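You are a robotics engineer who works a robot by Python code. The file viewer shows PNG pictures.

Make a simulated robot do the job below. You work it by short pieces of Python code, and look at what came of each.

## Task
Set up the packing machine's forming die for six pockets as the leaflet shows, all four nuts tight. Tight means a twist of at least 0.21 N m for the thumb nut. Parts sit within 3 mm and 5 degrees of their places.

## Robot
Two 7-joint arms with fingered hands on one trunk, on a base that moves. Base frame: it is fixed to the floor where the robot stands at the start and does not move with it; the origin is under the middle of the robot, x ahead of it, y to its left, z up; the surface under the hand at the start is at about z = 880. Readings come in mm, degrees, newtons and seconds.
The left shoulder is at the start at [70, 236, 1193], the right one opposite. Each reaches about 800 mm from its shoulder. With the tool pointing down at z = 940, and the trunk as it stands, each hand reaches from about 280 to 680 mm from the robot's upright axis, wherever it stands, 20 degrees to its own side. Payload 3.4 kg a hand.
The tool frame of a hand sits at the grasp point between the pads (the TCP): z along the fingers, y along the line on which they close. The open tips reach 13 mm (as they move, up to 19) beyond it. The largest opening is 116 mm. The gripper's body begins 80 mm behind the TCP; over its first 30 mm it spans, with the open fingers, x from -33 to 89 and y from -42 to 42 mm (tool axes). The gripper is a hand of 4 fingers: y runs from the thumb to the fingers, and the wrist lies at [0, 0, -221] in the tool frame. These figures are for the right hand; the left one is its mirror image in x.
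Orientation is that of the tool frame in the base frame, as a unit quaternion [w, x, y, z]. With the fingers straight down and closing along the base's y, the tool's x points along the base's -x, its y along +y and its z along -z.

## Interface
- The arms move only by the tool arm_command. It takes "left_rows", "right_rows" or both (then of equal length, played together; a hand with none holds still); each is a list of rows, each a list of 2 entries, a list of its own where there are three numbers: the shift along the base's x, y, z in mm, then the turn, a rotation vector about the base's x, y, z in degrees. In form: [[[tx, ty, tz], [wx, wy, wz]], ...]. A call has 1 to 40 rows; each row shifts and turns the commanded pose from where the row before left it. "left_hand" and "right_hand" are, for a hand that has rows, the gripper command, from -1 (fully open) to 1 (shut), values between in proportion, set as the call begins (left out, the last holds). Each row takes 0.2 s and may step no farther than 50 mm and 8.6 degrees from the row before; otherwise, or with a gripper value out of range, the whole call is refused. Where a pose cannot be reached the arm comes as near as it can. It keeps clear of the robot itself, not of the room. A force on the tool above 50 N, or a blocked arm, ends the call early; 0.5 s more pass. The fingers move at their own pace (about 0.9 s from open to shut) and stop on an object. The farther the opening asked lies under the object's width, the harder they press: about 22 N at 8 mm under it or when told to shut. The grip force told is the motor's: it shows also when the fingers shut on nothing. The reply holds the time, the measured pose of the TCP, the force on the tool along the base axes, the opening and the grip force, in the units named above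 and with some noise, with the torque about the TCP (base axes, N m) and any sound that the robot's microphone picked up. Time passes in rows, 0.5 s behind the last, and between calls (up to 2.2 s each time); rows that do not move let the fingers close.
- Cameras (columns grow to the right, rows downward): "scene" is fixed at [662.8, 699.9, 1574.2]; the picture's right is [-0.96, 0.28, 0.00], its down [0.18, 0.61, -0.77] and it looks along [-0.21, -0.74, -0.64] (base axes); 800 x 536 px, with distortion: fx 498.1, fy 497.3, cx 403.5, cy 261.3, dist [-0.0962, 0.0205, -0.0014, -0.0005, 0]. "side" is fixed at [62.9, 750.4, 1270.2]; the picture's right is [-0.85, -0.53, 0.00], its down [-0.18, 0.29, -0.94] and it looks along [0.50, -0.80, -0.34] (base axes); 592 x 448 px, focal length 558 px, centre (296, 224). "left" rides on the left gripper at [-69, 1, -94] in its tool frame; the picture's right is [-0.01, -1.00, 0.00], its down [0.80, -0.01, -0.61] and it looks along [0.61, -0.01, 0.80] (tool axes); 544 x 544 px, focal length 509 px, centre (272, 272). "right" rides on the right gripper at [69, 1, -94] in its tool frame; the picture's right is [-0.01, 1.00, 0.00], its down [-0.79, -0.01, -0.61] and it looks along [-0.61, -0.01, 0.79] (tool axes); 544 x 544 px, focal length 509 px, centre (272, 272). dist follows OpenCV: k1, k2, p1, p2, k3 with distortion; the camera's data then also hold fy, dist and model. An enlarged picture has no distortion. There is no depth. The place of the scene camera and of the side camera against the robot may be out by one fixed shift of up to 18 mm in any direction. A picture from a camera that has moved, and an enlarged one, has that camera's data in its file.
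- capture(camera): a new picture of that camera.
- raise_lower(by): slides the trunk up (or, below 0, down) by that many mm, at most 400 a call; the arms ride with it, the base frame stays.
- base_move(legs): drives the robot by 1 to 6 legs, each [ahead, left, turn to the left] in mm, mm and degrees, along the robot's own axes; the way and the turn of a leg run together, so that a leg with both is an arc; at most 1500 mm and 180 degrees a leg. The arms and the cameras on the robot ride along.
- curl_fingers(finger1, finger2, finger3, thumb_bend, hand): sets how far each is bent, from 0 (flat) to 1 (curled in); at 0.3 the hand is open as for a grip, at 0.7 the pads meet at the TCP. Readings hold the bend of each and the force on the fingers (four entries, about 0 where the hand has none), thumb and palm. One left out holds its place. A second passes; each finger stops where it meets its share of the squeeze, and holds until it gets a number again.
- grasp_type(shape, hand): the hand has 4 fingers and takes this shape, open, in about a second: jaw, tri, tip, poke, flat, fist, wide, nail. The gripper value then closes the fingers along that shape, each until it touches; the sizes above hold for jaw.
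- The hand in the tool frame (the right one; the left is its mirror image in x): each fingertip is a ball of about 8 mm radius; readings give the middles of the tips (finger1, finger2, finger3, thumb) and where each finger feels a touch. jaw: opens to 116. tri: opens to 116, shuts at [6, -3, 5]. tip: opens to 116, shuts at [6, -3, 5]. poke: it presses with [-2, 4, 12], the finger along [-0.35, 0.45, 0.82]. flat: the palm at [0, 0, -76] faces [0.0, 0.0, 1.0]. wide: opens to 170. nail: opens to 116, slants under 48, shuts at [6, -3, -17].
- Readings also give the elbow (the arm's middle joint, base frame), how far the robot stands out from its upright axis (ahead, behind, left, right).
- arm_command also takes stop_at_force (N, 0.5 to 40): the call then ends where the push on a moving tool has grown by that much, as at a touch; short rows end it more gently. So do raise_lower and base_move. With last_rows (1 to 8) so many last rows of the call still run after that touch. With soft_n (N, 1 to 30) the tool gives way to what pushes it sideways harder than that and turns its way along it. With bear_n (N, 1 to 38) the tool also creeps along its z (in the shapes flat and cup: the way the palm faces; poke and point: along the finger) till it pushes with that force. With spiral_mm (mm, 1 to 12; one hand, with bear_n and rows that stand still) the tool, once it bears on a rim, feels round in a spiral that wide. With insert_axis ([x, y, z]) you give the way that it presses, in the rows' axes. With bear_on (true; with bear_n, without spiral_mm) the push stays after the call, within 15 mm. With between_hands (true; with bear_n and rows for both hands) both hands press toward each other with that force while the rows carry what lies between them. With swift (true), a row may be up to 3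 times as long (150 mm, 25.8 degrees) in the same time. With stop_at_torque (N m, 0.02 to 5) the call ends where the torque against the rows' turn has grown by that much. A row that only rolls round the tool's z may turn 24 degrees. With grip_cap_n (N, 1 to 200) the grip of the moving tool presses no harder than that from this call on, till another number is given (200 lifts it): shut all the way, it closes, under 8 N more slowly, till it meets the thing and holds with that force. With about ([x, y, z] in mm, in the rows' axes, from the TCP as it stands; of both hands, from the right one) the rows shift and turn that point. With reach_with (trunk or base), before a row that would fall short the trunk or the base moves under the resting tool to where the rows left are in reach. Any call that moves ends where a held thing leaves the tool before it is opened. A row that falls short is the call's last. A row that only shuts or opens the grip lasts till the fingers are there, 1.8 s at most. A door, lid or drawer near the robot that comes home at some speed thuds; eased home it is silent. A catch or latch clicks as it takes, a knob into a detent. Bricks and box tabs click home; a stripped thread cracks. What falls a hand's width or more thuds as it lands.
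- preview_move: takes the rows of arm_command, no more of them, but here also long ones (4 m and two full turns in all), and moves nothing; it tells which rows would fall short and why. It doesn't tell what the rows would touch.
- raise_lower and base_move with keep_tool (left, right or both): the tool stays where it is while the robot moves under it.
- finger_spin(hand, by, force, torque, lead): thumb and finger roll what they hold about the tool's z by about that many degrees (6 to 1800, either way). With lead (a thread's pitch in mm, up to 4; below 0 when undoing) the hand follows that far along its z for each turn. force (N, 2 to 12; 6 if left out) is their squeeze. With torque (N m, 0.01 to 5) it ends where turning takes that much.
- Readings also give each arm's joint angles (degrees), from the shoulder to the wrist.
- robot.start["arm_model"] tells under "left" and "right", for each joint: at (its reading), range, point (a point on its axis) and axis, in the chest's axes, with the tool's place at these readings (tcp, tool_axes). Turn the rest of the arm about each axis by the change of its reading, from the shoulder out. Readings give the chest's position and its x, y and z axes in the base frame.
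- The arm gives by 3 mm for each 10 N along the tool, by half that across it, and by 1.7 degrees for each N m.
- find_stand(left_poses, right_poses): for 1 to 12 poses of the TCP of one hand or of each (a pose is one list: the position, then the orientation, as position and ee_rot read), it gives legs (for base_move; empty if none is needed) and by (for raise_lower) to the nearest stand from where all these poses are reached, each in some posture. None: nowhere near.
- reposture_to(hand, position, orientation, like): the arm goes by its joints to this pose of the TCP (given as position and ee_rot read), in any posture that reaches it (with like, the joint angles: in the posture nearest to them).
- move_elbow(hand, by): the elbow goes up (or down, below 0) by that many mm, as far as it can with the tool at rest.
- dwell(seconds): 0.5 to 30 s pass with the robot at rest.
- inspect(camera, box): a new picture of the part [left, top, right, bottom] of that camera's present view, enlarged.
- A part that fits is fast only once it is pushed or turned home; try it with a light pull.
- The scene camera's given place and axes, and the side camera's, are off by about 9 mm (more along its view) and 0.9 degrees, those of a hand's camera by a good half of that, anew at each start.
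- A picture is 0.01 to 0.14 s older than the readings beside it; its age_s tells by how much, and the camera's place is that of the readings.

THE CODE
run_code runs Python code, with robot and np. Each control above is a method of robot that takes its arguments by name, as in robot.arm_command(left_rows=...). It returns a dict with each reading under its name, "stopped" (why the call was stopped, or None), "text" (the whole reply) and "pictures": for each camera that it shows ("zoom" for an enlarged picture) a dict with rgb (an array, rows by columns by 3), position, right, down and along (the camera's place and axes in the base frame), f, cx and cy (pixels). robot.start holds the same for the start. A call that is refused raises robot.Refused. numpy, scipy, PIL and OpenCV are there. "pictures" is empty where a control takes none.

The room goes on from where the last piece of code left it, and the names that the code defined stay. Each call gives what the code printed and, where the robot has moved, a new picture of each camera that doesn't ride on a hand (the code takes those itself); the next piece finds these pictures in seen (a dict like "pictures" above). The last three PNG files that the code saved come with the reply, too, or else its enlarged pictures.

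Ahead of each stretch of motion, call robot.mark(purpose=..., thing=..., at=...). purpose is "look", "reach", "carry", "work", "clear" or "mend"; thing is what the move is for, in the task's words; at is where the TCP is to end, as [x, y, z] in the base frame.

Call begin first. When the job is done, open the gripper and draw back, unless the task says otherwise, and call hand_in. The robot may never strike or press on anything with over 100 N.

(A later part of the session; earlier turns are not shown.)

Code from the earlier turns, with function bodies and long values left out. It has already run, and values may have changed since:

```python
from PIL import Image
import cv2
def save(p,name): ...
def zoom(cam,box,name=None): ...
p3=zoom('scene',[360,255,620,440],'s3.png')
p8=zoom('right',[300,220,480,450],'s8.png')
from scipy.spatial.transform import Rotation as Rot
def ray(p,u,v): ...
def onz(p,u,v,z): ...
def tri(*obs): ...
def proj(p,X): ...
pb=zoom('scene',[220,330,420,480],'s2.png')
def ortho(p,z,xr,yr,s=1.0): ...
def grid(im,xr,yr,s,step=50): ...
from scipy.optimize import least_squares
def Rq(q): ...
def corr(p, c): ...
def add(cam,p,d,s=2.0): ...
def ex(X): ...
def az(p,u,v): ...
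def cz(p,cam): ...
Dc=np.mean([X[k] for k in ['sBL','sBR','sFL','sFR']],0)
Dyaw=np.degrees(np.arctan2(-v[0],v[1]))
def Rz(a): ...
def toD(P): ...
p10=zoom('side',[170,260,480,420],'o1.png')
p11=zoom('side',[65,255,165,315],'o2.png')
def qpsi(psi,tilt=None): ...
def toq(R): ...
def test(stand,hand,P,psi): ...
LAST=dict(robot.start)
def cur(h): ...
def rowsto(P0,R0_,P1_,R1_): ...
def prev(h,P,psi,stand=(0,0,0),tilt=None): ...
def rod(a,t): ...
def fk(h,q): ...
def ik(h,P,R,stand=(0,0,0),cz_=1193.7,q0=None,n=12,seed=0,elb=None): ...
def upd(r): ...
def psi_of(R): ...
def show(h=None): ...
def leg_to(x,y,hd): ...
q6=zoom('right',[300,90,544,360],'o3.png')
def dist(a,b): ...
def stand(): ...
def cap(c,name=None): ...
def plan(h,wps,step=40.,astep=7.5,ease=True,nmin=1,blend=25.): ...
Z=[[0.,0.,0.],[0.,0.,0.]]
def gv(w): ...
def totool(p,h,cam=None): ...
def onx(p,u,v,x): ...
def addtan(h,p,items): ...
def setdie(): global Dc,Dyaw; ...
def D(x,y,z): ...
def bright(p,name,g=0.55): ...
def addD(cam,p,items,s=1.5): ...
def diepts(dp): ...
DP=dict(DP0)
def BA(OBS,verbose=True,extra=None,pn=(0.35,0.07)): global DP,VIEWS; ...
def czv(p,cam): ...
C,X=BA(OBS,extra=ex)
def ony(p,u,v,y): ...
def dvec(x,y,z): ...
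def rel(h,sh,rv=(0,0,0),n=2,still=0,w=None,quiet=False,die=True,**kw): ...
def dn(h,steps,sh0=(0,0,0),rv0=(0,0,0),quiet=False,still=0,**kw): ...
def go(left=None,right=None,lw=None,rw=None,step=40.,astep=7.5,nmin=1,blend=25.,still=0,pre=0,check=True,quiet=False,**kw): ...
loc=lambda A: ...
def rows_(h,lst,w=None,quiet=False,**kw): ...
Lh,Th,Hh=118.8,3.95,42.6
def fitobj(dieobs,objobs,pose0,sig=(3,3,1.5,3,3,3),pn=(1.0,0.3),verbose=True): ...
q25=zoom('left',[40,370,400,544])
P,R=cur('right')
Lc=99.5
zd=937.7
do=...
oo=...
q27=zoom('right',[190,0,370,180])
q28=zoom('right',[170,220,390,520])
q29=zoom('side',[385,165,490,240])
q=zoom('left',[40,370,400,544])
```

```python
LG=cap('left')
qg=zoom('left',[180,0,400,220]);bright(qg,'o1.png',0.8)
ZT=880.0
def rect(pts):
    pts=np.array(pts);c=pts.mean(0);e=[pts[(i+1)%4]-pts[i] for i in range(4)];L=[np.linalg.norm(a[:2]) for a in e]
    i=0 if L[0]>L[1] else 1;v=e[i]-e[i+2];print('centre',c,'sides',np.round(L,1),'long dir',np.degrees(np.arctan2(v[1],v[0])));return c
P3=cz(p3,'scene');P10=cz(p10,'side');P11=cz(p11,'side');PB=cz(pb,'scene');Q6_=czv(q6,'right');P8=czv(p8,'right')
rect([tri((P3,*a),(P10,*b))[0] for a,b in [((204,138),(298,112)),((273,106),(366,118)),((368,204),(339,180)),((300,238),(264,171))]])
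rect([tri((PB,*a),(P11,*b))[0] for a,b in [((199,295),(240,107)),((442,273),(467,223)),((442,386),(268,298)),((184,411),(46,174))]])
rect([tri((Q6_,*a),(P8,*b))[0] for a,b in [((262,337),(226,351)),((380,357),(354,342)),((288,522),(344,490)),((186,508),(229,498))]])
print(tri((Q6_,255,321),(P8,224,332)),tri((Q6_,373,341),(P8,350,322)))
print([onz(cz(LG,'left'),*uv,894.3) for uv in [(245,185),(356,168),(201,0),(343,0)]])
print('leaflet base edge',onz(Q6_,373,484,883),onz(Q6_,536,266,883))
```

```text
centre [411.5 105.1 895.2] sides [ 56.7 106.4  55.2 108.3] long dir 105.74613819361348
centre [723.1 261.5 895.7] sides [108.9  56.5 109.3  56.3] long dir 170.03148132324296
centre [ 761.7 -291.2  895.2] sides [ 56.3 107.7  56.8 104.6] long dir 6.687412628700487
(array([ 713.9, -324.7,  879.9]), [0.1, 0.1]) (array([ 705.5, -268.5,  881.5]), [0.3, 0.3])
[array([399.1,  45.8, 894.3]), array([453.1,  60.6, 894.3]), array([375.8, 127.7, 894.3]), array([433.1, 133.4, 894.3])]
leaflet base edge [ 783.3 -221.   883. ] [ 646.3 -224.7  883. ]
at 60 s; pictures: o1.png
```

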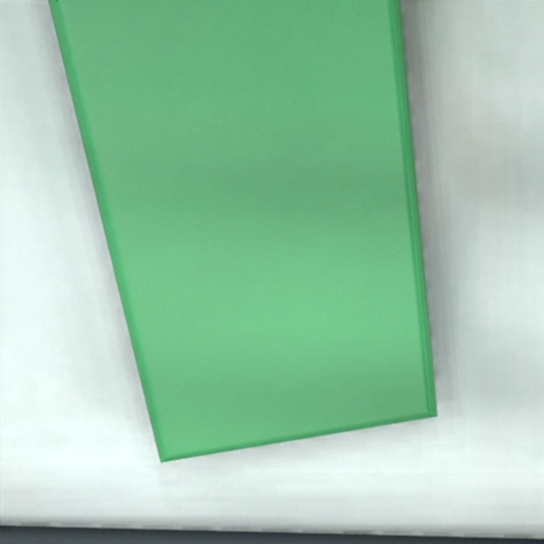

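```python
P,R=cur('right');Rg2=qpsi(6.7);Rg1=qpsi(105.6)
wr=[(P+[0,0,30],R),(P+[5,-5,75],R),((540,-296,1005),Rg2),((740,-293,965),Rg2),((762,-292,940),Rg2),((762,-292,922),Rg2)]
wl=[((411.3,105.2,960),Rg1),((411.3,105.2,922),Rg1)]
print(robot.preview_move(right_rows=plan('right',wr+[((762,-292,893),Rg2)],45))['text'])
print(ik('right',(762,-292,895),Rg2,stand(),cz_=LAST['chest position'][2],q0=LAST['right_joint angles'],n=1))
```

```text
every row is in reach
right fingertips at the last pose, as now bent (base frame): [[742.0, -285.0, 888.0], [779.0, -281.0, 888.0], [781.0, -297.0, 888.0], [744.0, -302.0, 889.0]]
[(array([ 80.3,  28.7, -83.7,  42.4,  83.2, -84.9, -63.5]), np.float64(30.10057219897648), array([ 321.1, -341.7, 1146.8]))]
at 60 s; pictures: scene, side
```

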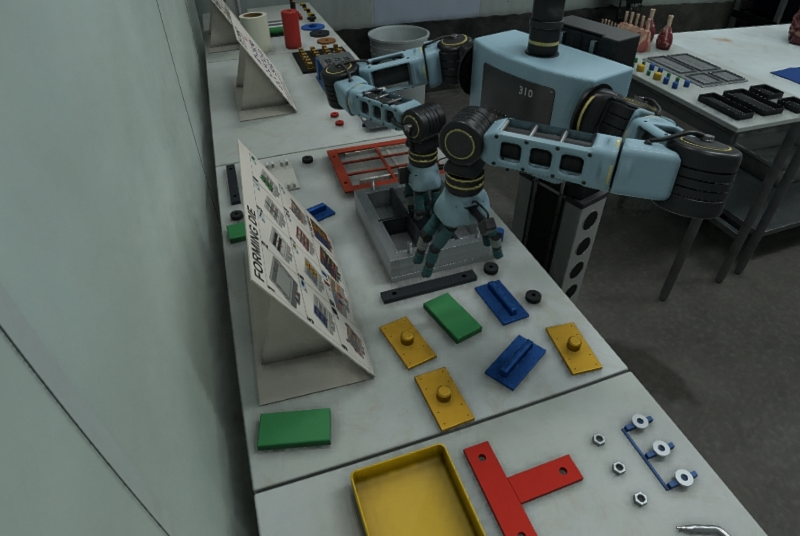

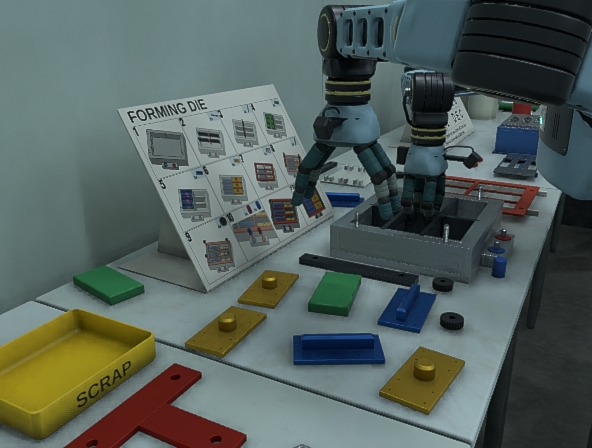

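```python
robot.mark(purpose='clear',thing='cross divider',at=list(map(float,P+[0,0,30])))
r=upd(robot.arm_command(right_rows=[Z],right_hand=gv(22)))
robot.mark(purpose='reach',thing='green fillers',at=[762,-291,897])
wr=[(P+[0,0,30],R),(P+[5,-8,75],R),((540,-312,1005),Rg2),((735,-310,962),Rg2),((762,-292,940),Rg2),((762,-292,922),Rg2)]
r=go(right=wr,left=wl,rw=68,lw=70,step=45,blend=30)
RG=cap('right');LG=cap('left');bright(RG,'o1.png',0.8);bright(LG,'o2.png',0.8);zoom('scene',[200,100,340,260],'o3.png');
```

```text
left [411.9 106.  922.1] psi 105.44 tiltxy [0.0, -0.0] F [-0.9, 0.1, 0.1] T [-0.03, 0.05, 0.04] w 70.4 g 0.1 q [99.0, 53.0, -110.0, 115.0, -91.0, 76.0, 58.0]
t 65.5 stopped None base [76.2, -220.1, 19.7] chest [80.3, -218.6, 1197.9]
right [ 763.9 -291.4  921.5] psi 6.77 tiltxy [0.22, 0.24] F [-0.4, -0.3, 0.5] T [-0.02, -0.02, 0.01] w 67.1 g 0.1 q [80.0, 31.0, -78.0, 46.0, 79.0, -88.0, -62.0]
t 65.5 stopped None base [76.2, -220.1, 19.7] chest [80.3, -218.6, 1197.9]
at 65 s; pictures: scene, side, o1.png, o2.png, o3.png
```

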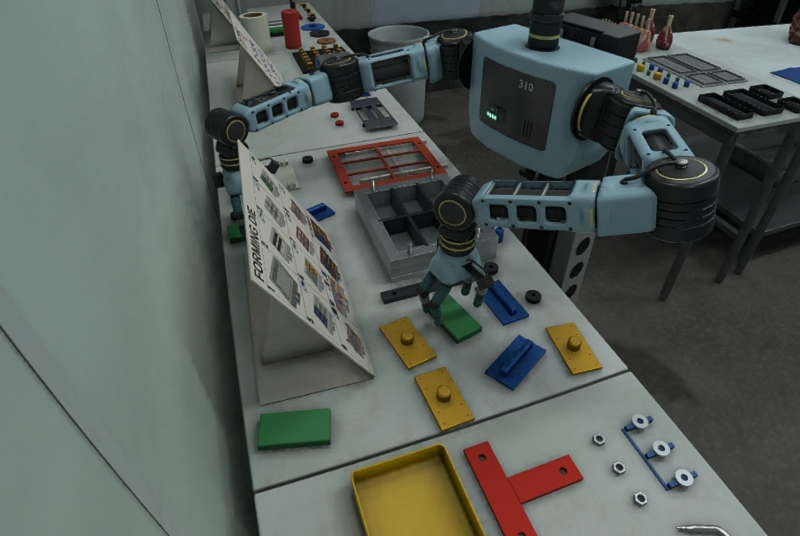

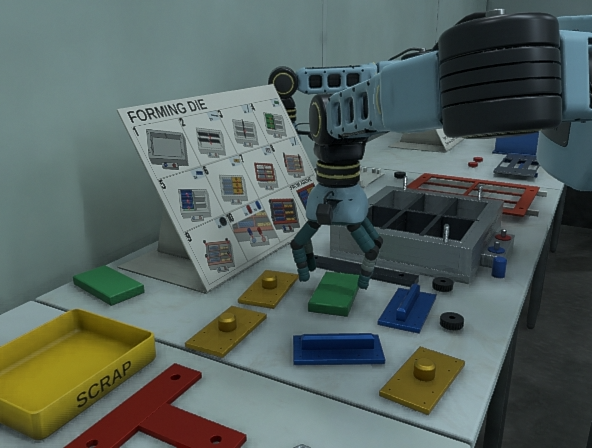

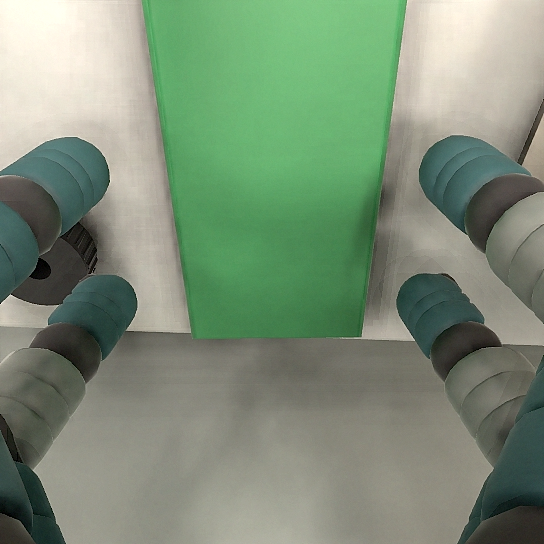

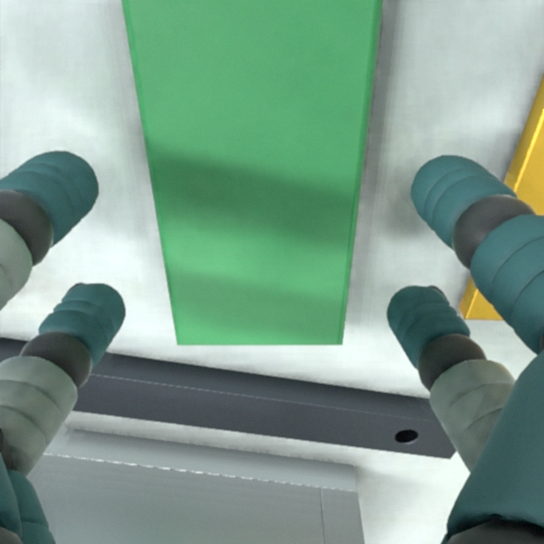

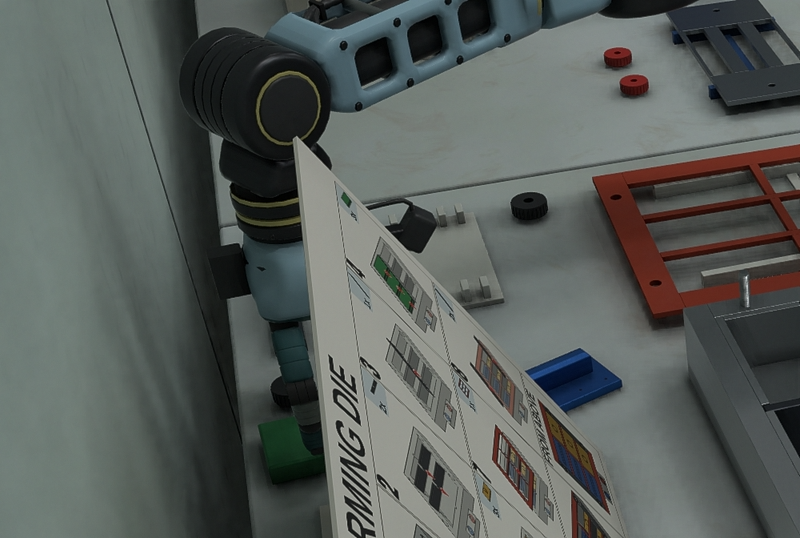

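```python
def relrect(h,p,farL,farR,sideL,sideR,z,Lh_=54.2):
    P,R=cur(h);Q=cz(p,h)
    a,b,c,e=[onz(Q,*uv,z) for uv in (farL,farR,sideL,sideR)]
    t=(c+e)/2-(a+b)/2;t1=(c-a)/np.linalg.norm(c-a)+(e-b)/np.linalg.norm(e-b);t1/=np.linalg.norm(t1)
    n=np.array([-t1[1],t1[0],0]);ctr=(a+b)/2+t1*Lh_
    print(h,'width',round(abs((a-b)@n),2),round(abs((c-e)@n),2),'centre',ctr,'rel',ctr-P,'in tool',R.T@(ctr-P),'dir',round(np.degrees(np.arctan2(t1[1],t1[0])),2),'psi',round(psi_of(R),2))
    return ctr,np.degrees(np.arctan2(t1[1],t1[0]))
def tipcheck(h,p,items):
    P,R=cur(h);Q=cz(p,h)
    for i,uv in items:
        o,d_=ray(Q,*uv);T=P+R@np.array(LAST[h+'_fingertips'][i]);print(' tip',i,round(np.linalg.norm(np.cross(T-o,d_)),2),end='')
    print()
c2,y2=relrect('right',RG,(192,338.5),(361.5,337),(142,0),(407,0),895.2)
c1,y1=relrect('left',LG,(177,345),(342.5,345),(122,0),(383,0),895.2)
print(LAST['left_fingertips']);print(proj(cz(LG,'left'),cur('left')[0]+np.array(LAST['left_fingertips'])@cur('left')[1].T))
tipcheck('left',LG,[(0,(99,187)),(3,(411,190)),(1,(126,308)),(2,(387,311))])
tipcheck('right',RG,[(3,(110,175)),(0,(419,174)),(2,(138,302)),(1,(396,302))])
```

```text
right width 55.48 55.16 centre [ 759.2 -290.8  895.2] rel [ -4.7   0.6 -26.3] in tool [ 4.7  1.  26.3] dir -173.25 psi 6.77
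left width 56.09 55.84 centre [410.6 106.8 895.2] rel [ -1.3   0.8 -26.9] in tool [-1.1  1.  26.9] dir 106.03 psi 105.44
[[-19.0, 43.2, 5.7], [18.9, 43.0, 5.3], [18.9, -43.1, 5.2], [-18.2, -42.5, 5.1]]
[[ 61.3 181.2]
 [ 96.3 311.4]
 [422.  314.5]
 [451.3 189.6]]
 tip 0 7.87 tip 3 8.57 tip 1 7.58 tip 2 9.07
 tip 3 8.5 tip 0 10.33 tip 2 7.71 tip 1 11.0
at 65 s; pictures: none, as the robot has not moved
```

```python
def both(lrows=None,rrows=None,lw=None,rw=None,**kw):
    a={}
    for h,lst,w in(('left',lrows,lw),('right',rrows,rw)):
        if lst is None: continue
        a[h+'_rows']=[[[float(x) for x in s[:3]],[float(x) for x in (s[3:6] if len(s)>3 else (0,0,0))]] for s in lst]
        if w is not None: a[h+'_hand']=gv(w)
    r=upd(robot.arm_command(**a,**kw))
    for h in('left','right'):
        if h+'_rows' in a: show(h);print('  tips',LAST[h+'_fingertips'],'ff',LAST[h+'_finger forces'])
    extra=[l for l in r['text'].split('\n') if not l.startswith(('left_','right_','clock','trunk travel','robot x','stands out','chest','left joints','right joints'))]
    if extra: print(extra)
    return r
O=(0,0,0)
r=both([(-1.3,0.8,-9,0,0,0.55),(0,0,-11),(0,0,-6.9)],[(-2.7,0.3,-9),(0,0,-11),(0,0,-7.8)])
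r=both([O,O],[O,O],lw=0,rw=0)
bright(cap('right'),'o1.png',0.8);bright(cap('left'),'o2.png',0.8)
```

```text
left [410.6 104.8 895.4] psi 105.85 tiltxy [-0.09, 0.07] F [-0.7, -0.1, -0.1] T [0.04, 0.01, -0.02] w 70.4 g 0.0 q [96.0, 52.0, -111.0, 114.0, -94.0, 73.0, 58.0]
t 66.5 stopped None base [76.2, -220.1, 19.7] chest [80.4, -218.5, 1198.0]
  tips [[-19.0, 43.2, 5.7], [18.9, 43.0, 5.3], [18.9, -43.1, 5.2], [-18.2, -42.5, 5.1]] ff [0.0, 0.1, 0.0, 0.1, 0.0, 0.0]
right [ 760.7 -291.   893.8] psi 6.65 tiltxy [0.09, 0.46] F [0.3, 0.3, -0.5] T [0.0, -0.04, 0.02] w 67.1 g 0.0 q [77.0, 30.0, -78.0, 45.0, 79.0, -85.0, -63.0]
t 66.5 stopped None base [76.2, -220.1, 19.7] chest [80.4, -218.5, 1198.0]
  tips [[18.2, 42.0, 5.2], [-18.3, 42.8, 5.3], [-19.1, -42.1, 5.0], [18.8, -42.9, 4.9]] ff [0.0, 0.0, 0.0, 0.0, 0.0, 0.1]
left [410.8 104.7 895. ] psi 105.85 tiltxy [-0.09, 0.07] F [-0.2, -1.1, 0.4] T [-0.04, -0.03, -0.02] w 49.9 g 22.0 q [96.0, 52.0, -111.0, 114.0, -94.0, 73.0, 58.0]
t 68.0 stopped None base [76.2, -220.1, 19.7] chest [80.5, -218.5, 1197.9]
  tips [[-19.5, 35.6, 5.9], [19.1, 34.5, 5.1], [18.7, -31.5, 5.2], [-19.0, -30.9, 4.2]] ff [19.7, 20.2, 18.8, 0.0, 20.9, 0.0]
right [ 760.7 -291.1  893.7] psi 6.65 tiltxy [0.2, 0.47] F [0.4, -0.3, -0.6] T [0.08, -0.04, -0.01] w 50.3 g 22.1 q [77.0, 30.0, -78.0, 45.0, 79.0, -85.0, -62.0]
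t 68.0 stopped None base [76.2, -220.1, 19.7] chest [80.5, -218.5, 1197.9]
  tips [[19.5, 34.5, 4.8], [-19.5, 34.0, 5.0], [-19.0, -32.6, 4.3], [19.0, -31.4, 4.0]] ff [20.4, 19.9, 19.0, 0.1, 21.5, 0.1]
at 68 s; pictures: scene, side, o1.png, o2.png
```

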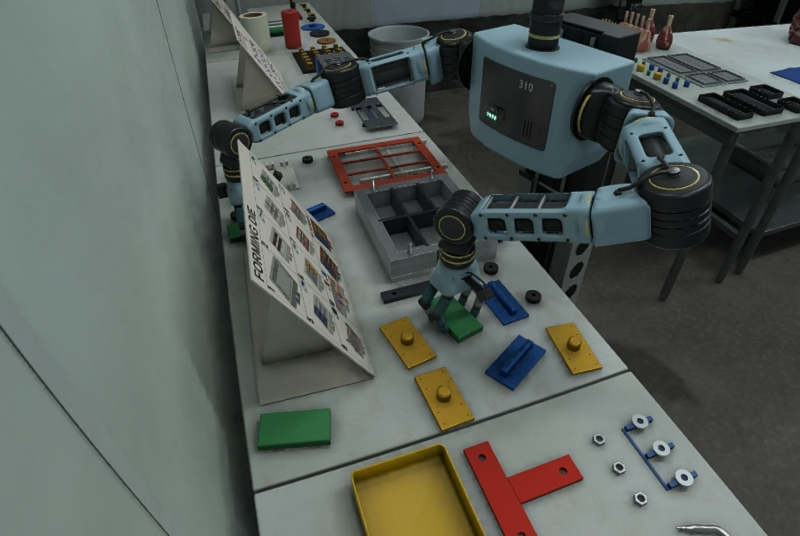

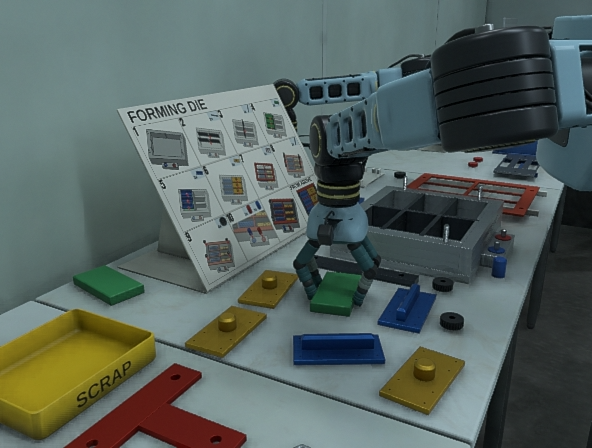

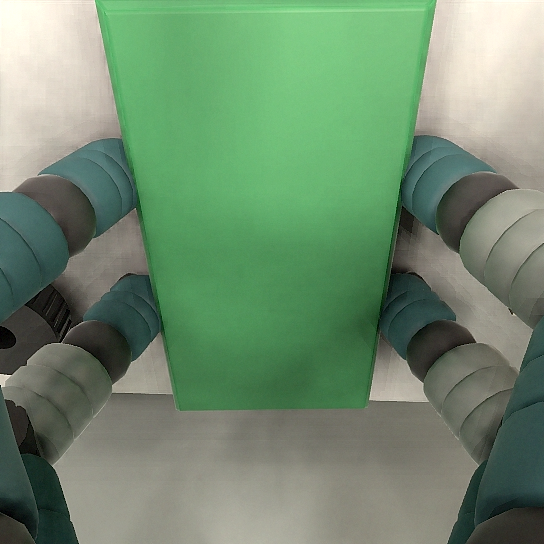

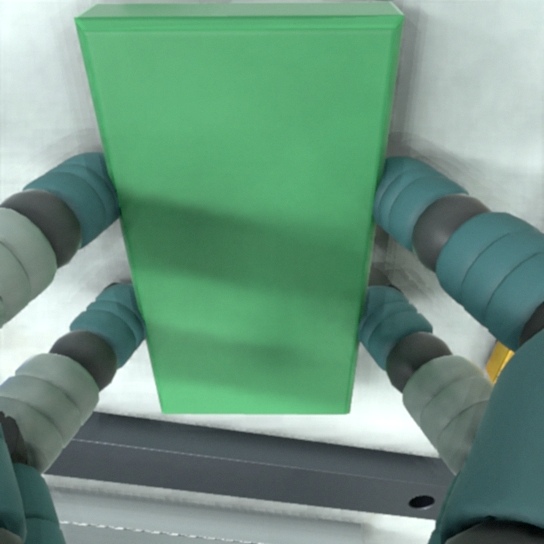

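```python
PK={'FL':(-66.0,58.9),'ML':(0,58.9),'BL':(66.0,58.9),'FR':(-66.0,-58.9),'MR':(0,-58.9),'BR':(66.0,-58.9)}
robot.mark(purpose='carry',thing='green fillers',at=list(map(float,D(*PK['FL'],952))))
Pl,Rl=cur('left');Pr,Rr=cur('right');RL=qpsi(Dyaw+90);RR=qpsi(Dyaw-90)
wl=[(Pl+[0,0,40],Rl),((385,60,1003),qpsi(100)),(D(-63,75,1003),RL),(D(-64.5,58.9,985),RL),(D(-64.5,58.9,962),RL)]
wr=[(Pr+[0,0,25],Rr),((740,-312,965),Rr),((600,-325,1005),qpsi(-20)),((500,-310,1008),RR)]
r=go(left=wl,right=wr,step=40,blend=30)
print(toD(cur('left')[0]),LAST['left_finger forces'],LAST['right_finger forces'])
LG=cap('left');bright(LG,'o1.png',0.7);bright(zoom('side',[370,150,500,250]),'o2.png',0.7);bright(zoom('scene',[380,180,510,280]),'o3.png',0.7)
```

```text
left [ 315.  -119.6  962.6] psi 93.97 tiltxy [0.16, 0.01] F [0.2, 0.3, -0.6] T [0.02, -0.01, 0.01] w 50.0 g 21.9 q [104.0, 20.0, -102.0, 132.0, -86.0, 76.0, 95.0]
t 72.7 stopped None base [76.2, -220.1, 19.7] chest [79.9, -219.8, 1199.4]
right [ 500.4 -309.6 1007.3] psi -86.19 tiltxy [-0.24, -0.09] F [-0.1, -0.7, -1.8] T [0.01, 0.01, 0.01] w 50.3 g 22.1 q [77.0, 67.0, -70.0, 130.0, 92.0, -100.0, 78.0]
t 72.7 stopped None base [76.2, -220.1, 19.7] chest [79.9, -219.8, 1199.4]
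[-65.7  58.9 962.6] [20.1, 19.9, 19.2, 0.0, 20.8, 0.0] [20.2, 19.6, 18.8, 0.1, 21.0, 0.0]
at 73 s; pictures: scene, side, o1.png, o2.png, o3.png
```

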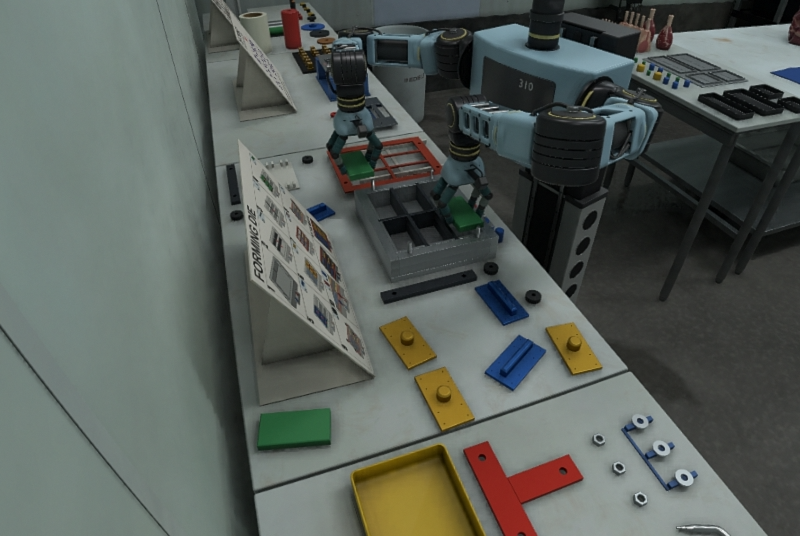

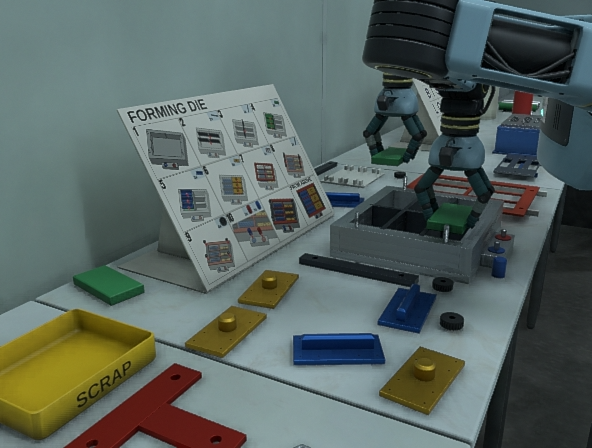

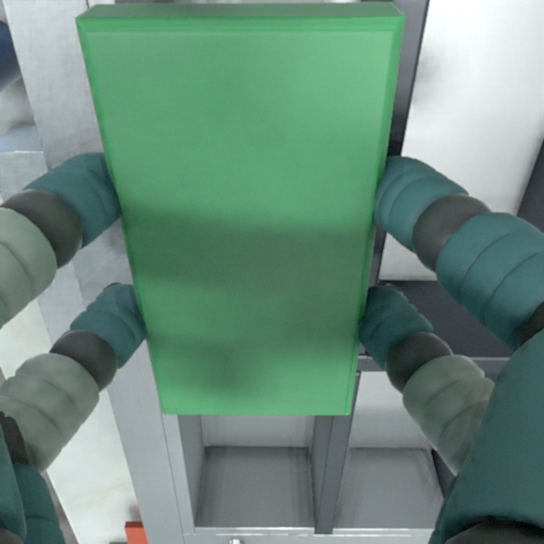

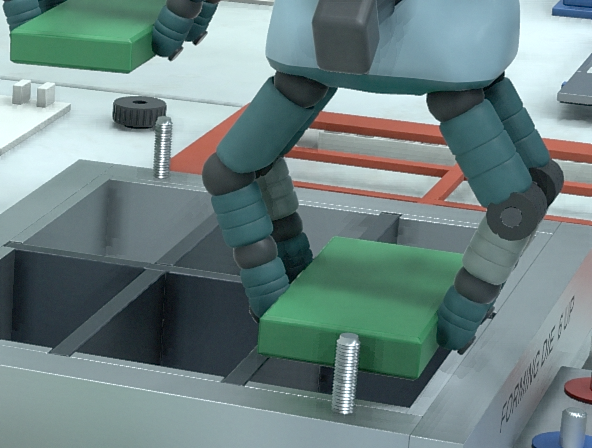

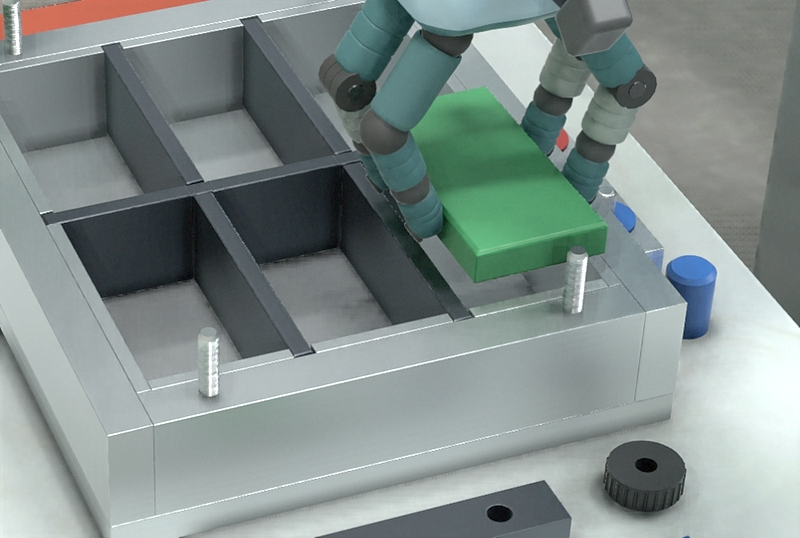

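```python
from scipy.ndimage import map_coordinates,gaussian_filter
def die_segs():
    a,b,t,s,zt,zf,ox,oy=[DP[k] for k in('a','b','t','s','zt','zf','ox','oy')];zd=937.7;S=[]
    for sx in(-1,1):
        for sy in(-1,1):
            S.append(((sx*a,sy*6,zt),(sx*a,sy*(b-2),zt)))
            for e in(-1,1): S.append(((sx*s+e*Th,sy*7,zd),(sx*s+e*Th,sy*(b-2),zd)))
    for sy in(-1,1):
        for x0,x1 in((-a+2,-s-6),(-s+6,s-6),(s+6,a-2)):
            S.append(((x0,sy*b,zt),(x1,sy*b,zt)));S.append(((x0,sy*Th,zd),(x1,sy*Th,zd)))
        S.append(((-ox,sy*oy,zt),(ox,sy*oy,zt)));S.append(((sy*ox,-oy,zt),(sy*ox,oy,zt)))
    return S
def fingermask(h,p,extra=0):
    P,R=cur(h);Q=cz(p,h);m=np.zeros(p['rgb'].shape[:2],np.uint8)
    for t in LAST[h+'_fingertips']:
        t=np.array(t);sg=1 if (t[1]>=0) else -1;y=abs(t[1]);ang=np.radians(np.interp(y,[8,23,33,43,66],[34,27,21,14,-4]))
        ch=[t,t+np.array([0,sg*np.sin(ang),-np.cos(ang)])*20,t+np.array([0,sg*np.sin(ang),-np.cos(ang)])*46,np.array([t[0],sg*30,-78])]
        for (A,B,r0,r1) in((ch[0],ch[1],9,10.5),(ch[1],ch[2],11,14),(ch[2],ch[3],15,15)):
            for s_ in np.linspace(0,1,12):
                W=P+R@(A+(B-A)*s_);z=(W-Q['position'])@Q['along']
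                if z<15: continue
                uv=proj(Q,W)[0];cv2.circle(m,(int(uv[0]),int(uv[1])),int(Q['f']*(r0+(r1-r0)*s_+1+extra)/z*1.1),1,-1)
    return m>0
def edgefit(h,p,dsegs,psegs,hull,pose0,sig=(3,3,2,1,1,3),pn=(1.2,0.25),name='o1.png',mask=None,radii=(9,5,3,2.5),thr=5,verbose=True):
    im=gaussian_filter(np.sqrt(np.asarray(p['rgb']).astype(float)/255)*255,(0.7,0.7,0));H_,W_=im.shape[:2]
    fm=fingermask(h,p) if mask is None else mask
    x=np.concatenate([pose0,np.zeros(6)]);Rd=Rz(Dyaw);o=np.array([Dc[0],Dc[1],0])
    def W(x,pts,part):
        pts=np.atleast_2d(np.array(pts,float))
        if part: pts=pts@Rot.from_rotvec(np.radians(x[3:6])).as_matrix().T+x[:3]
        return pts@Rd.T+o
    for Rs in radii:
        Q=corr(p,C[h]+x[6:]);pm=np.zeros((H_,W_),np.uint8)
        if hull is not None:
            for hl in hull: cv2.fillConvexPoly(pm,cv2.convexHull(proj(Q,W(x,hl,True)).astype(np.int32)),1)
            pm=cv2.dilate(pm,np.ones((13,13),np.uint8))
        M={0:[],1:[]}
        for part,segs in((0,dsegs),(1,psegs)):
            for A,B in segs:
                A=np.array(A,float);B=np.array(B,float);n=max(int(np.linalg.norm(B-A)/3),2)
                pts=A+(B-A)*((np.arange(n)+.5)/n)[:,None];Wp=W(x,pts,part)
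                ok=(Wp-Q['position'])@Q['along']>20
                uv=proj(Q,Wp);uv2=proj(Q,W(x,pts+(B-A)*1e-3,part))
                for k in range(n):
                    u,v=uv[k]
                    if not ok[k] or not(3<u<W_-4 and 3<v<H_-4) or fm[int(v),int(u)] or (not part and pm[int(v),int(u)]): continue
                    t=uv2[k]-uv[k];t/=np.linalg.norm(t);nn=np.array([-t[1],t[0]]);s_=np.arange(-Rs-1,Rs+1.01,0.25)
                    G=uv[k]+s_[:,None,None]*nn+np.arange(-3,4)[None,:,None]*t
                    pr=np.stack([map_coordinates(im[...,c],[G[...,1]-.5,G[...,0]-.5],order=1,mode='nearest').mean(1) for c in range(3)],1)
                    g=np.linalg.norm(pr[8:]-pr[:-8],axis=1)/2;sm=s_[4:-4];j=np.argmax(g*np.exp(-0.5*(sm/(1.5*Rs))**2))
                    if g[j]<thr or j==0 or j==len(g)-1: continue
                    M[part].append((pts[k],uv[k]+sm[j]*nn,nn,min(g[j]/20,1)))
        arr={k:[np.array([m[i] for m in M[k]]) for i in range(4)] for k in M if M[k]}
        def res(x):
            Q=corr(p,C[h]+x[6:]);r=[((proj(Q,W(x,a[0],k))-a[1])*a[2]).sum(1)*np.sqrt(a[3])/1.5 for k,a in arr.items()]
            return np.concatenate(r+[(x[:6]-pose0)/sig,x[6:]/([pn[0]]*3+[pn[1]]*3)])
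        s=least_squares(res,x,loss='soft_l1',f_scale=0.7);x=s.x
    sd=np.sqrt(np.diag(np.linalg.inv(s.jac.T@s.jac)))
    if verbose: print('pose',np.round(x[:6],2).tolist(),'sd',np.round(sd[:6],2).tolist(),'cam',np.round(x[6:],2).tolist(),'n',[len(M[0]),len(M[1])])
    if name:
        k=1.6;a=np.asarray(p['rgb']).astype(float)/255;a=(np.clip(a/np.percentile(a,99.5),0,1)**0.7*255).astype(np.uint8);a[fm]=a[fm]*0.75
        a=cv2.resize(a,None,fx=k,fy=k,interpolation=cv2.INTER_CUBIC);Q=corr(p,C[h]+x[6:])
        for part in arr:
            for uv,m in zip(proj(Q,W(x,arr[part][0],part)),arr[part][1]):
                cv2.circle(a,(int(uv[0]*k*16-8),int(uv[1]*k*16-8)),20,(255,0,0) if part==0 else (255,0,255),-1,cv2.LINE_AA,4)
        Image.fromarray(a).save(name)
    return x
def boxsegs(hx,hy,z): return [((-hx,-hy+2,z),(-hx,hy-2,z)),((hx,-hy+2,z),(hx,hy-2,z)),((-hx+2,-hy,z),(hx-2,-hy,z)),((-hx+2,hy,z),(hx-2,hy,z))]
def boxpts(hx,hy,z0,z1): return [(i*hx,j*hy,z) for i in(-1,1) for j in(-1,1) for z in(z0,z1)]
GX,GY,GH=28.2,54.2,14.7
gsegs=boxsegs(GX,GY,GH-0.6)[:3]+[((-GX+2,GY,0.6),(GX-2,GY,0.6))]
P,R=cur('left');t=toD(P)
xf=edgefit('left',LG,die_segs(),gsegs,[boxpts(GX,GY,0,GH)],np.array([t[0]-1.5,t[1],t[2]-15,0,0,0.]))
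```

```text
pose [-66.3, 56.32, 948.15, 0.17, -0.64, 1.52] sd [0.15, 0.88, 0.27, 0.25, 0.6, 0.15] cam [-0.34, 2.86, 2.3, 0.31, 0.02, 0.01] n [139, 55]
at 73 s; pictures: o1.png
```

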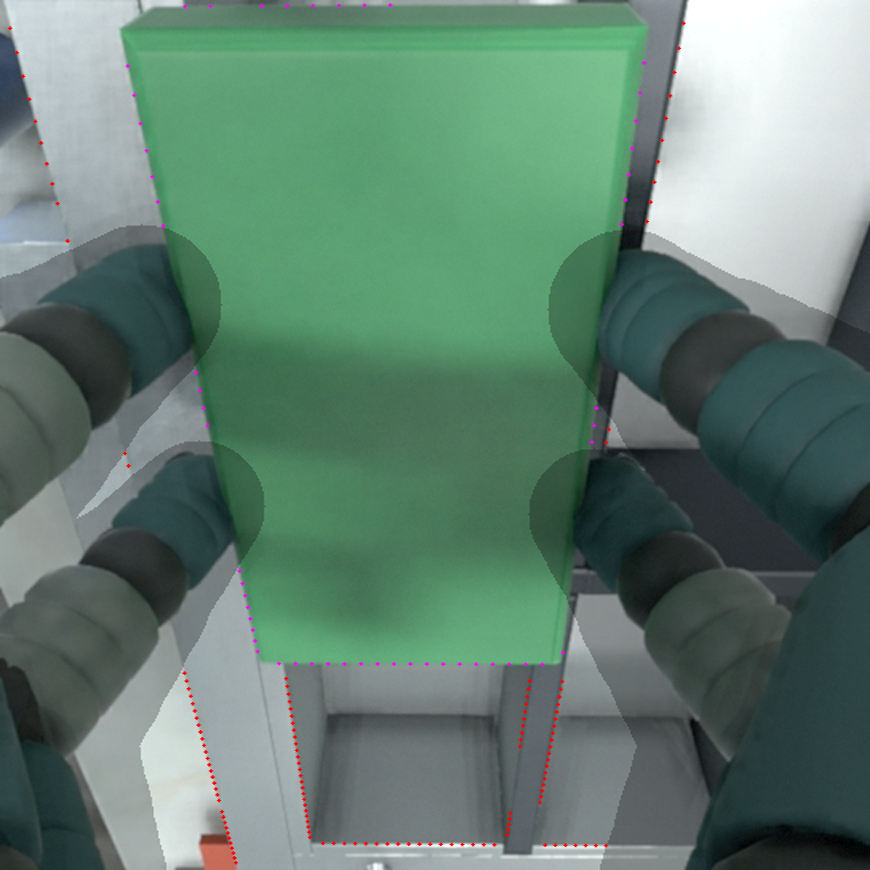

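```python
def edgefit(h,p,dsegs,psegs,hull,pose0,sig=(3,3,2,1,1,3),pn=(1.2,0.25),name='o1.png',mask=None,radii=(9,5,3,2.5),thr=5,verbose=True,dobs=(),oobs=(),shrink=-2):
    im=gaussian_filter(np.sqrt(np.asarray(p['rgb']).astype(float)/255)*255,(0.7,0.7,0));H_,W_=im.shape[:2]
    fm=fingermask(h,p,shrink) if mask is None else mask
    oc=[h]+sorted({o[0] for o in list(dobs)+list(oobs)}-{h})
    x=np.concatenate([pose0,np.zeros(6*len(oc))]);Rd=Rz(Dyaw);o=np.array([Dc[0],Dc[1],0])
    def W(x,pts,part):
        pts=np.atleast_2d(np.array(pts,float))
        if part: pts=pts@Rot.from_rotvec(np.radians(x[3:6])).as_matrix().T+x[:3]
        return pts@Rd.T+o
    ev=lambda e: eval(e if e.count(',')==2 else e+',zt',{},DP) if isinstance(e,str) else e
    man=[(ob[0],ob[1],np.array(ob[2],float),[ev(e) for e in ob[3:]],k) for k,L in((0,dobs),(1,oobs)) for ob in L]
    def manres(x):
        r=[];cache={}
        for c,pp,uv,pts,k in man:
            i=oc.index(c)
            if id(pp) not in cache: cache[id(pp)]=corr(pp,C[c]+x[6+6*i:12+6*i])
            q=cache[id(pp)];w=proj(q,W(x,pts,k));s_=max(0.7,q['f']/1800)
            if len(pts)==1: r.append((w[0]-uv)/s_)
            else:
                t=w[1]-w[0];t/=np.linalg.norm(t);e=uv-w[0];r.append(np.array([(e[0]*t[1]-e[1]*t[0])/s_]))
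        return r
    for Rs in radii:
        Q=corr(p,C[h]+x[6:12]);pm=np.zeros((H_,W_),np.uint8)
        if hull is not None:
            for hl in hull: cv2.fillConvexPoly(pm,cv2.convexHull(proj(Q,W(x,hl,True)).astype(np.int32)),1)
            pm=cv2.dilate(pm,np.ones((11,11),np.uint8))
        M={0:[],1:[]}
        for part,segs in((0,dsegs),(1,psegs)):
            for A,B in segs:
                A=np.array(A,float);B=np.array(B,float);n=max(int(np.linalg.norm(B-A)/2.5),2)
                pts=A+(B-A)*((np.arange(n)+.5)/n)[:,None];Wp=W(x,pts,part)
                ok=(Wp-Q['position'])@Q['along']>20
                uv=proj(Q,Wp);uv2=proj(Q,W(x,pts+(B-A)*1e-3,part))
                for k in range(n):
                    u,v=uv[k]
                    if not ok[k] or not(3<u<W_-4 and 3<v<H_-4) or fm[int(v),int(u)] or (not part and pm[int(v),int(u)]): continue
                    t=uv2[k]-uv[k];t/=np.linalg.norm(t);nn=np.array([-t[1],t[0]]);s_=np.arange(-Rs-1,Rs+1.01,0.25)
                    G=uv[k]+s_[:,None,None]*nn+np.arange(-3,4)[None,:,None]*t
                    pr=np.stack([map_coordinates(im[...,c],[G[...,1]-.5,G[...,0]-.5],order=1,mode='nearest').mean(1) for c in range(3)],1)
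                    g=np.linalg.norm(pr[8:]-pr[:-8],axis=1)/2;sm=s_[4:-4];j=np.argmax(g*np.exp(-0.5*(sm/(1.5*Rs))**2))
                    if g[j]<thr or j==0 or j==len(g)-1: continue
                    M[part].append((pts[k],uv[k]+sm[j]*nn,nn,min(g[j]/20,1)))
        arr={k:[np.array([m[i] for m in M[k]]) for i in range(4)] for k in M if M[k]}
        def res(x):
            Q=corr(p,C[h]+x[6:12]);r=[((proj(Q,W(x,a[0],k))-a[1])*a[2]).sum(1)*np.sqrt(a[3])/2 for k,a in arr.items()]
            return np.concatenate(r+manres(x)+[(x[:6]-pose0)/sig,x[6:]/(([pn[0]]*3+[pn[1]]*3)*len(oc))])
        s=least_squares(res,x,loss='soft_l1',f_scale=0.7);x=s.x
    sd=np.sqrt(np.diag(np.linalg.inv(s.jac.T@s.jac)))
    if verbose:
        print('pose',np.round(x[:6],2).tolist(),'sd',np.round(sd[:6],2).tolist(),'cam',oc,np.round(x[6:],2).tolist(),'n',[len(M[0]),len(M[1])])
        if man: print('man',[np.round(a,1).tolist() for a in manres(x)])
    if name:
        k=1.3;a=np.asarray(p['rgb']).astype(float)/255;a=(np.clip(a/np.percentile(a,99.5),0,1)**0.7*255).astype(np.uint8);a[fm]=a[fm]*0.8
        a=cv2.resize(a,None,fx=k,fy=k,interpolation=cv2.INTER_CUBIC);Q=corr(p,C[h]+x[6:12])
        for part in arr:
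            for uv,m in zip(proj(Q,W(x,arr[part][0],part)),arr[part][1]):
                cv2.circle(a,(int(uv[0]*k*16-8),int(uv[1]*k*16-8)),16,(255,0,0) if part==0 else (255,0,255),-1,cv2.LINE_AA,4)
        Image.fromarray(a).save(name)
    return x
zs_=zoom('side',[370,150,500,250]);zc_=zoom('scene',[380,180,510,280])
dob=[('scene',zc_,(208,332),'sx,sy,zs'),('scene',zc_,(578,251),'-sx,sy,zs'),('scene',zc_,(108,436),'ox,oy'),('scene',zc_,(686,302),'-ox,oy'),('scene',zc_,(150,390),'a,b'),('scene',zc_,(607,285),'-a,b'),('scene',zc_,(296,357),'s+w/2,b+t'),('scene',zc_,(474,316),'-s-w/2,b+t'),('scene',zc_,(41,212),'a+t,-w/2'),('scene',zc_,(245,17),'-s+w/2,-b-t'),
 ('side',zs_,(347,339),'-sx,sy,zs'),('side',zs_,(163,120),'sx,-sy,zs'),('side',zs_,(410,407),'-a,b'),('side',zs_,(222,381),'-s+w/2,b+t'),('side',zs_,(48,352),'s+w/2,b+t'),('side',zs_,(79,160),'ox,-oy'),
 ('left',LG,(372,372),(-29,-Th,937.7),(29,-Th,937.7)),('left',LG,(358,357),(-29,Th,937.7),(29,Th,937.7)),('left',LG,(250,447),'-a,-b,zf','a,-b,zf'),('left',LG,(410,280),(-29,Th,895.1),(29,Th,895.1))]
oob=[('scene',zc_,(477,282),(GX,GY,0)),('scene',zc_,(606,252),(-GX,GY,0)),('scene',zc_,(477,255),(GX,GY,GH)),('scene',zc_,(606,224),(-GX,GY,GH)),('scene',zc_,(485,87),(-GX,-GY,GH)),('side',zs_,(258,353),(GX,GY,0)),('side',zs_,(419,379),(-GX,GY,0)),('side',zs_,(260,318),(GX,GY,GH)),('side',zs_,(332,237),(GX,-GY,GH)),
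 ('left',LG,(76,18),(-GX,GY,GH-0.6)),('left',LG,(405,15),(GX,GY,GH-0.6)),('left',LG,(94,5),(-GX,GY,0.6)),('left',LG,(392,2),(GX,GY,0.6))]
xf=edgefit('left',LG,die_segs(),gsegs[:3],[boxpts(GX,GY,0,GH)],np.array([t[0]-1.5,t[1],t[2]-15,0,0,0.]),dobs=dob,oobs=oob)
```

```text
pose [-66.27, 58.45, 948.45, 0.0, -0.2, 1.65] sd [0.15, 0.42, 0.25, 0.19, 0.46, 0.13] cam ['left', 'scene', 'side'] [-0.37, 0.9, 0.85, 0.1, 0.07, -0.06, 0.23, -0.13, 0.28, -0.04, -0.03, -0.06, -0.24, 0.81, -0.15, 0.05, -0.01, 0.08] n [178, 65]
man [[1.7, 0.7], [-0.1, 0.1], [1.2, -0.7], [0.2, 0.0], [-1.4, -6.9], [-3.4, -5.3], [-0.7, -0.2], [0.8, -0.2], [0.3, 0.5], [-3.6, 0.8], [1.6, -1.5], [0.8, -0.6], [0.2, -0.0], [-0.9, 0.5], [0.0, 0.9], [0.1, -0.5], [-0.3], [-1.6], [-0.0], [-0.9], [-1.2, 2.5], [-1.1, 1.7], [0.5, 0.1], [1.4, -0.0], [0.5, -1.8], [-0.2, 2.3], [-1.3, 1.0], [0.5, -0.2], [-1.1, -0.8], [-2.0, 1.7], [1.4, 1.7], [3.5, -1.2], [-0.9, -0.9]]
at 73 s; pictures: o1.png
```

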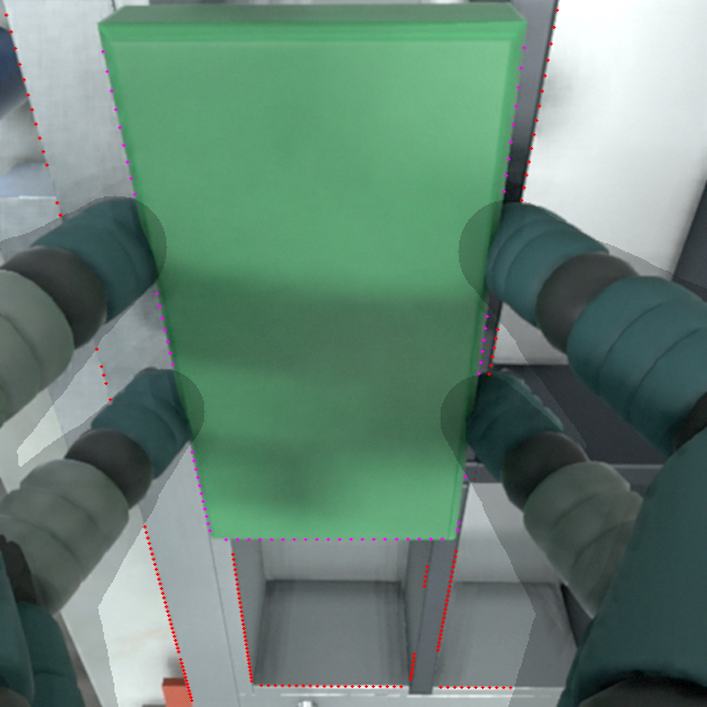

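```python
def die_segs():
    a,b,t,s,zt,zf,ox,oy=[DP[k] for k in('a','b','t','s','zt','zf','ox','oy')];zd=937.7;S=[]
    for sx in(-1,1):
        for sy in(-1,1):
            S.append(((sx*a,sy*6,zt),(sx*a,sy*(b-2),zt)))
            for e in(-1,1): S.append(((sx*s+e*Th,sy*7,zd),(sx*s+e*Th,sy*(b-2),zd)))
    for x0,x1 in((-a+2,-s-6),(-s+6,s-6),(s+6,a-2)):
        for sy in(-1,1):
            S.append(((x0,sy*b,zt),(x1,sy*b,zt)));S.append(((x0,sy*Th,zd),(x1,sy*Th,zd)))
    for sy in(-1,1):
        S.append(((-ox,sy*oy,zt),(ox,sy*oy,zt)));S.append(((sy*ox,-oy,zt),(sy*ox,oy,zt)))
    return S
r=rows_('left',[(0.14,0.22,-3.2,0,0,-0.8)]*2)
LG=cap('left');xf2=edgefit('left',LG,die_segs(),gsegs[:3],[boxpts(GX,GY,0,GH)],np.array([-66,58.9,942,0,-0.2,0.]),sig=(2,2,0.7,0.2,0.4,2),radii=(6,4,2.5))
zc_=zoom('scene',[420,195,500,250]);bright(zc_,'o2.png',0.7)
```

```text
moved(die) [0.15, 0.79, -7.1] rot [0.25, 0.24, -1.54] TCP(die) [-65.6  59.7 955.5]
left [ 315.1 -118.8  955.5] psi 92.43 tiltxy [-0.09, 0.24] F [-0.3, -0.1, -1.2] T [0.01, 0.01, 0.01] w 50.0 g 21.6 q [103.0, 19.0, -103.0, 132.0, -86.0, 76.0, 93.0]
t 73.6 stopped None base [76.2, -220.1, 19.7] chest [79.8, -219.8, 1199.4]
tips [[-19.3, 35.7, 3.8], [19.1, 34.5, 5.1], [18.8, -31.2, 3.6], [-19.0, -30.9, 4.2]] ff [20.1, 19.9, 19.2, 0.0, 20.9, 0.0]
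pose [-66.09, 59.79, 942.34, -0.02, -0.22, -0.26] sd [0.16, 1.34, 0.34, 0.19, 0.36, 0.15] cam ['left'] [1.27, -0.13, 0.89, 0.13, 0.04, 0.0] n [146, 71]
at 74 s; pictures: scene, side, o1.png, o2.png
```

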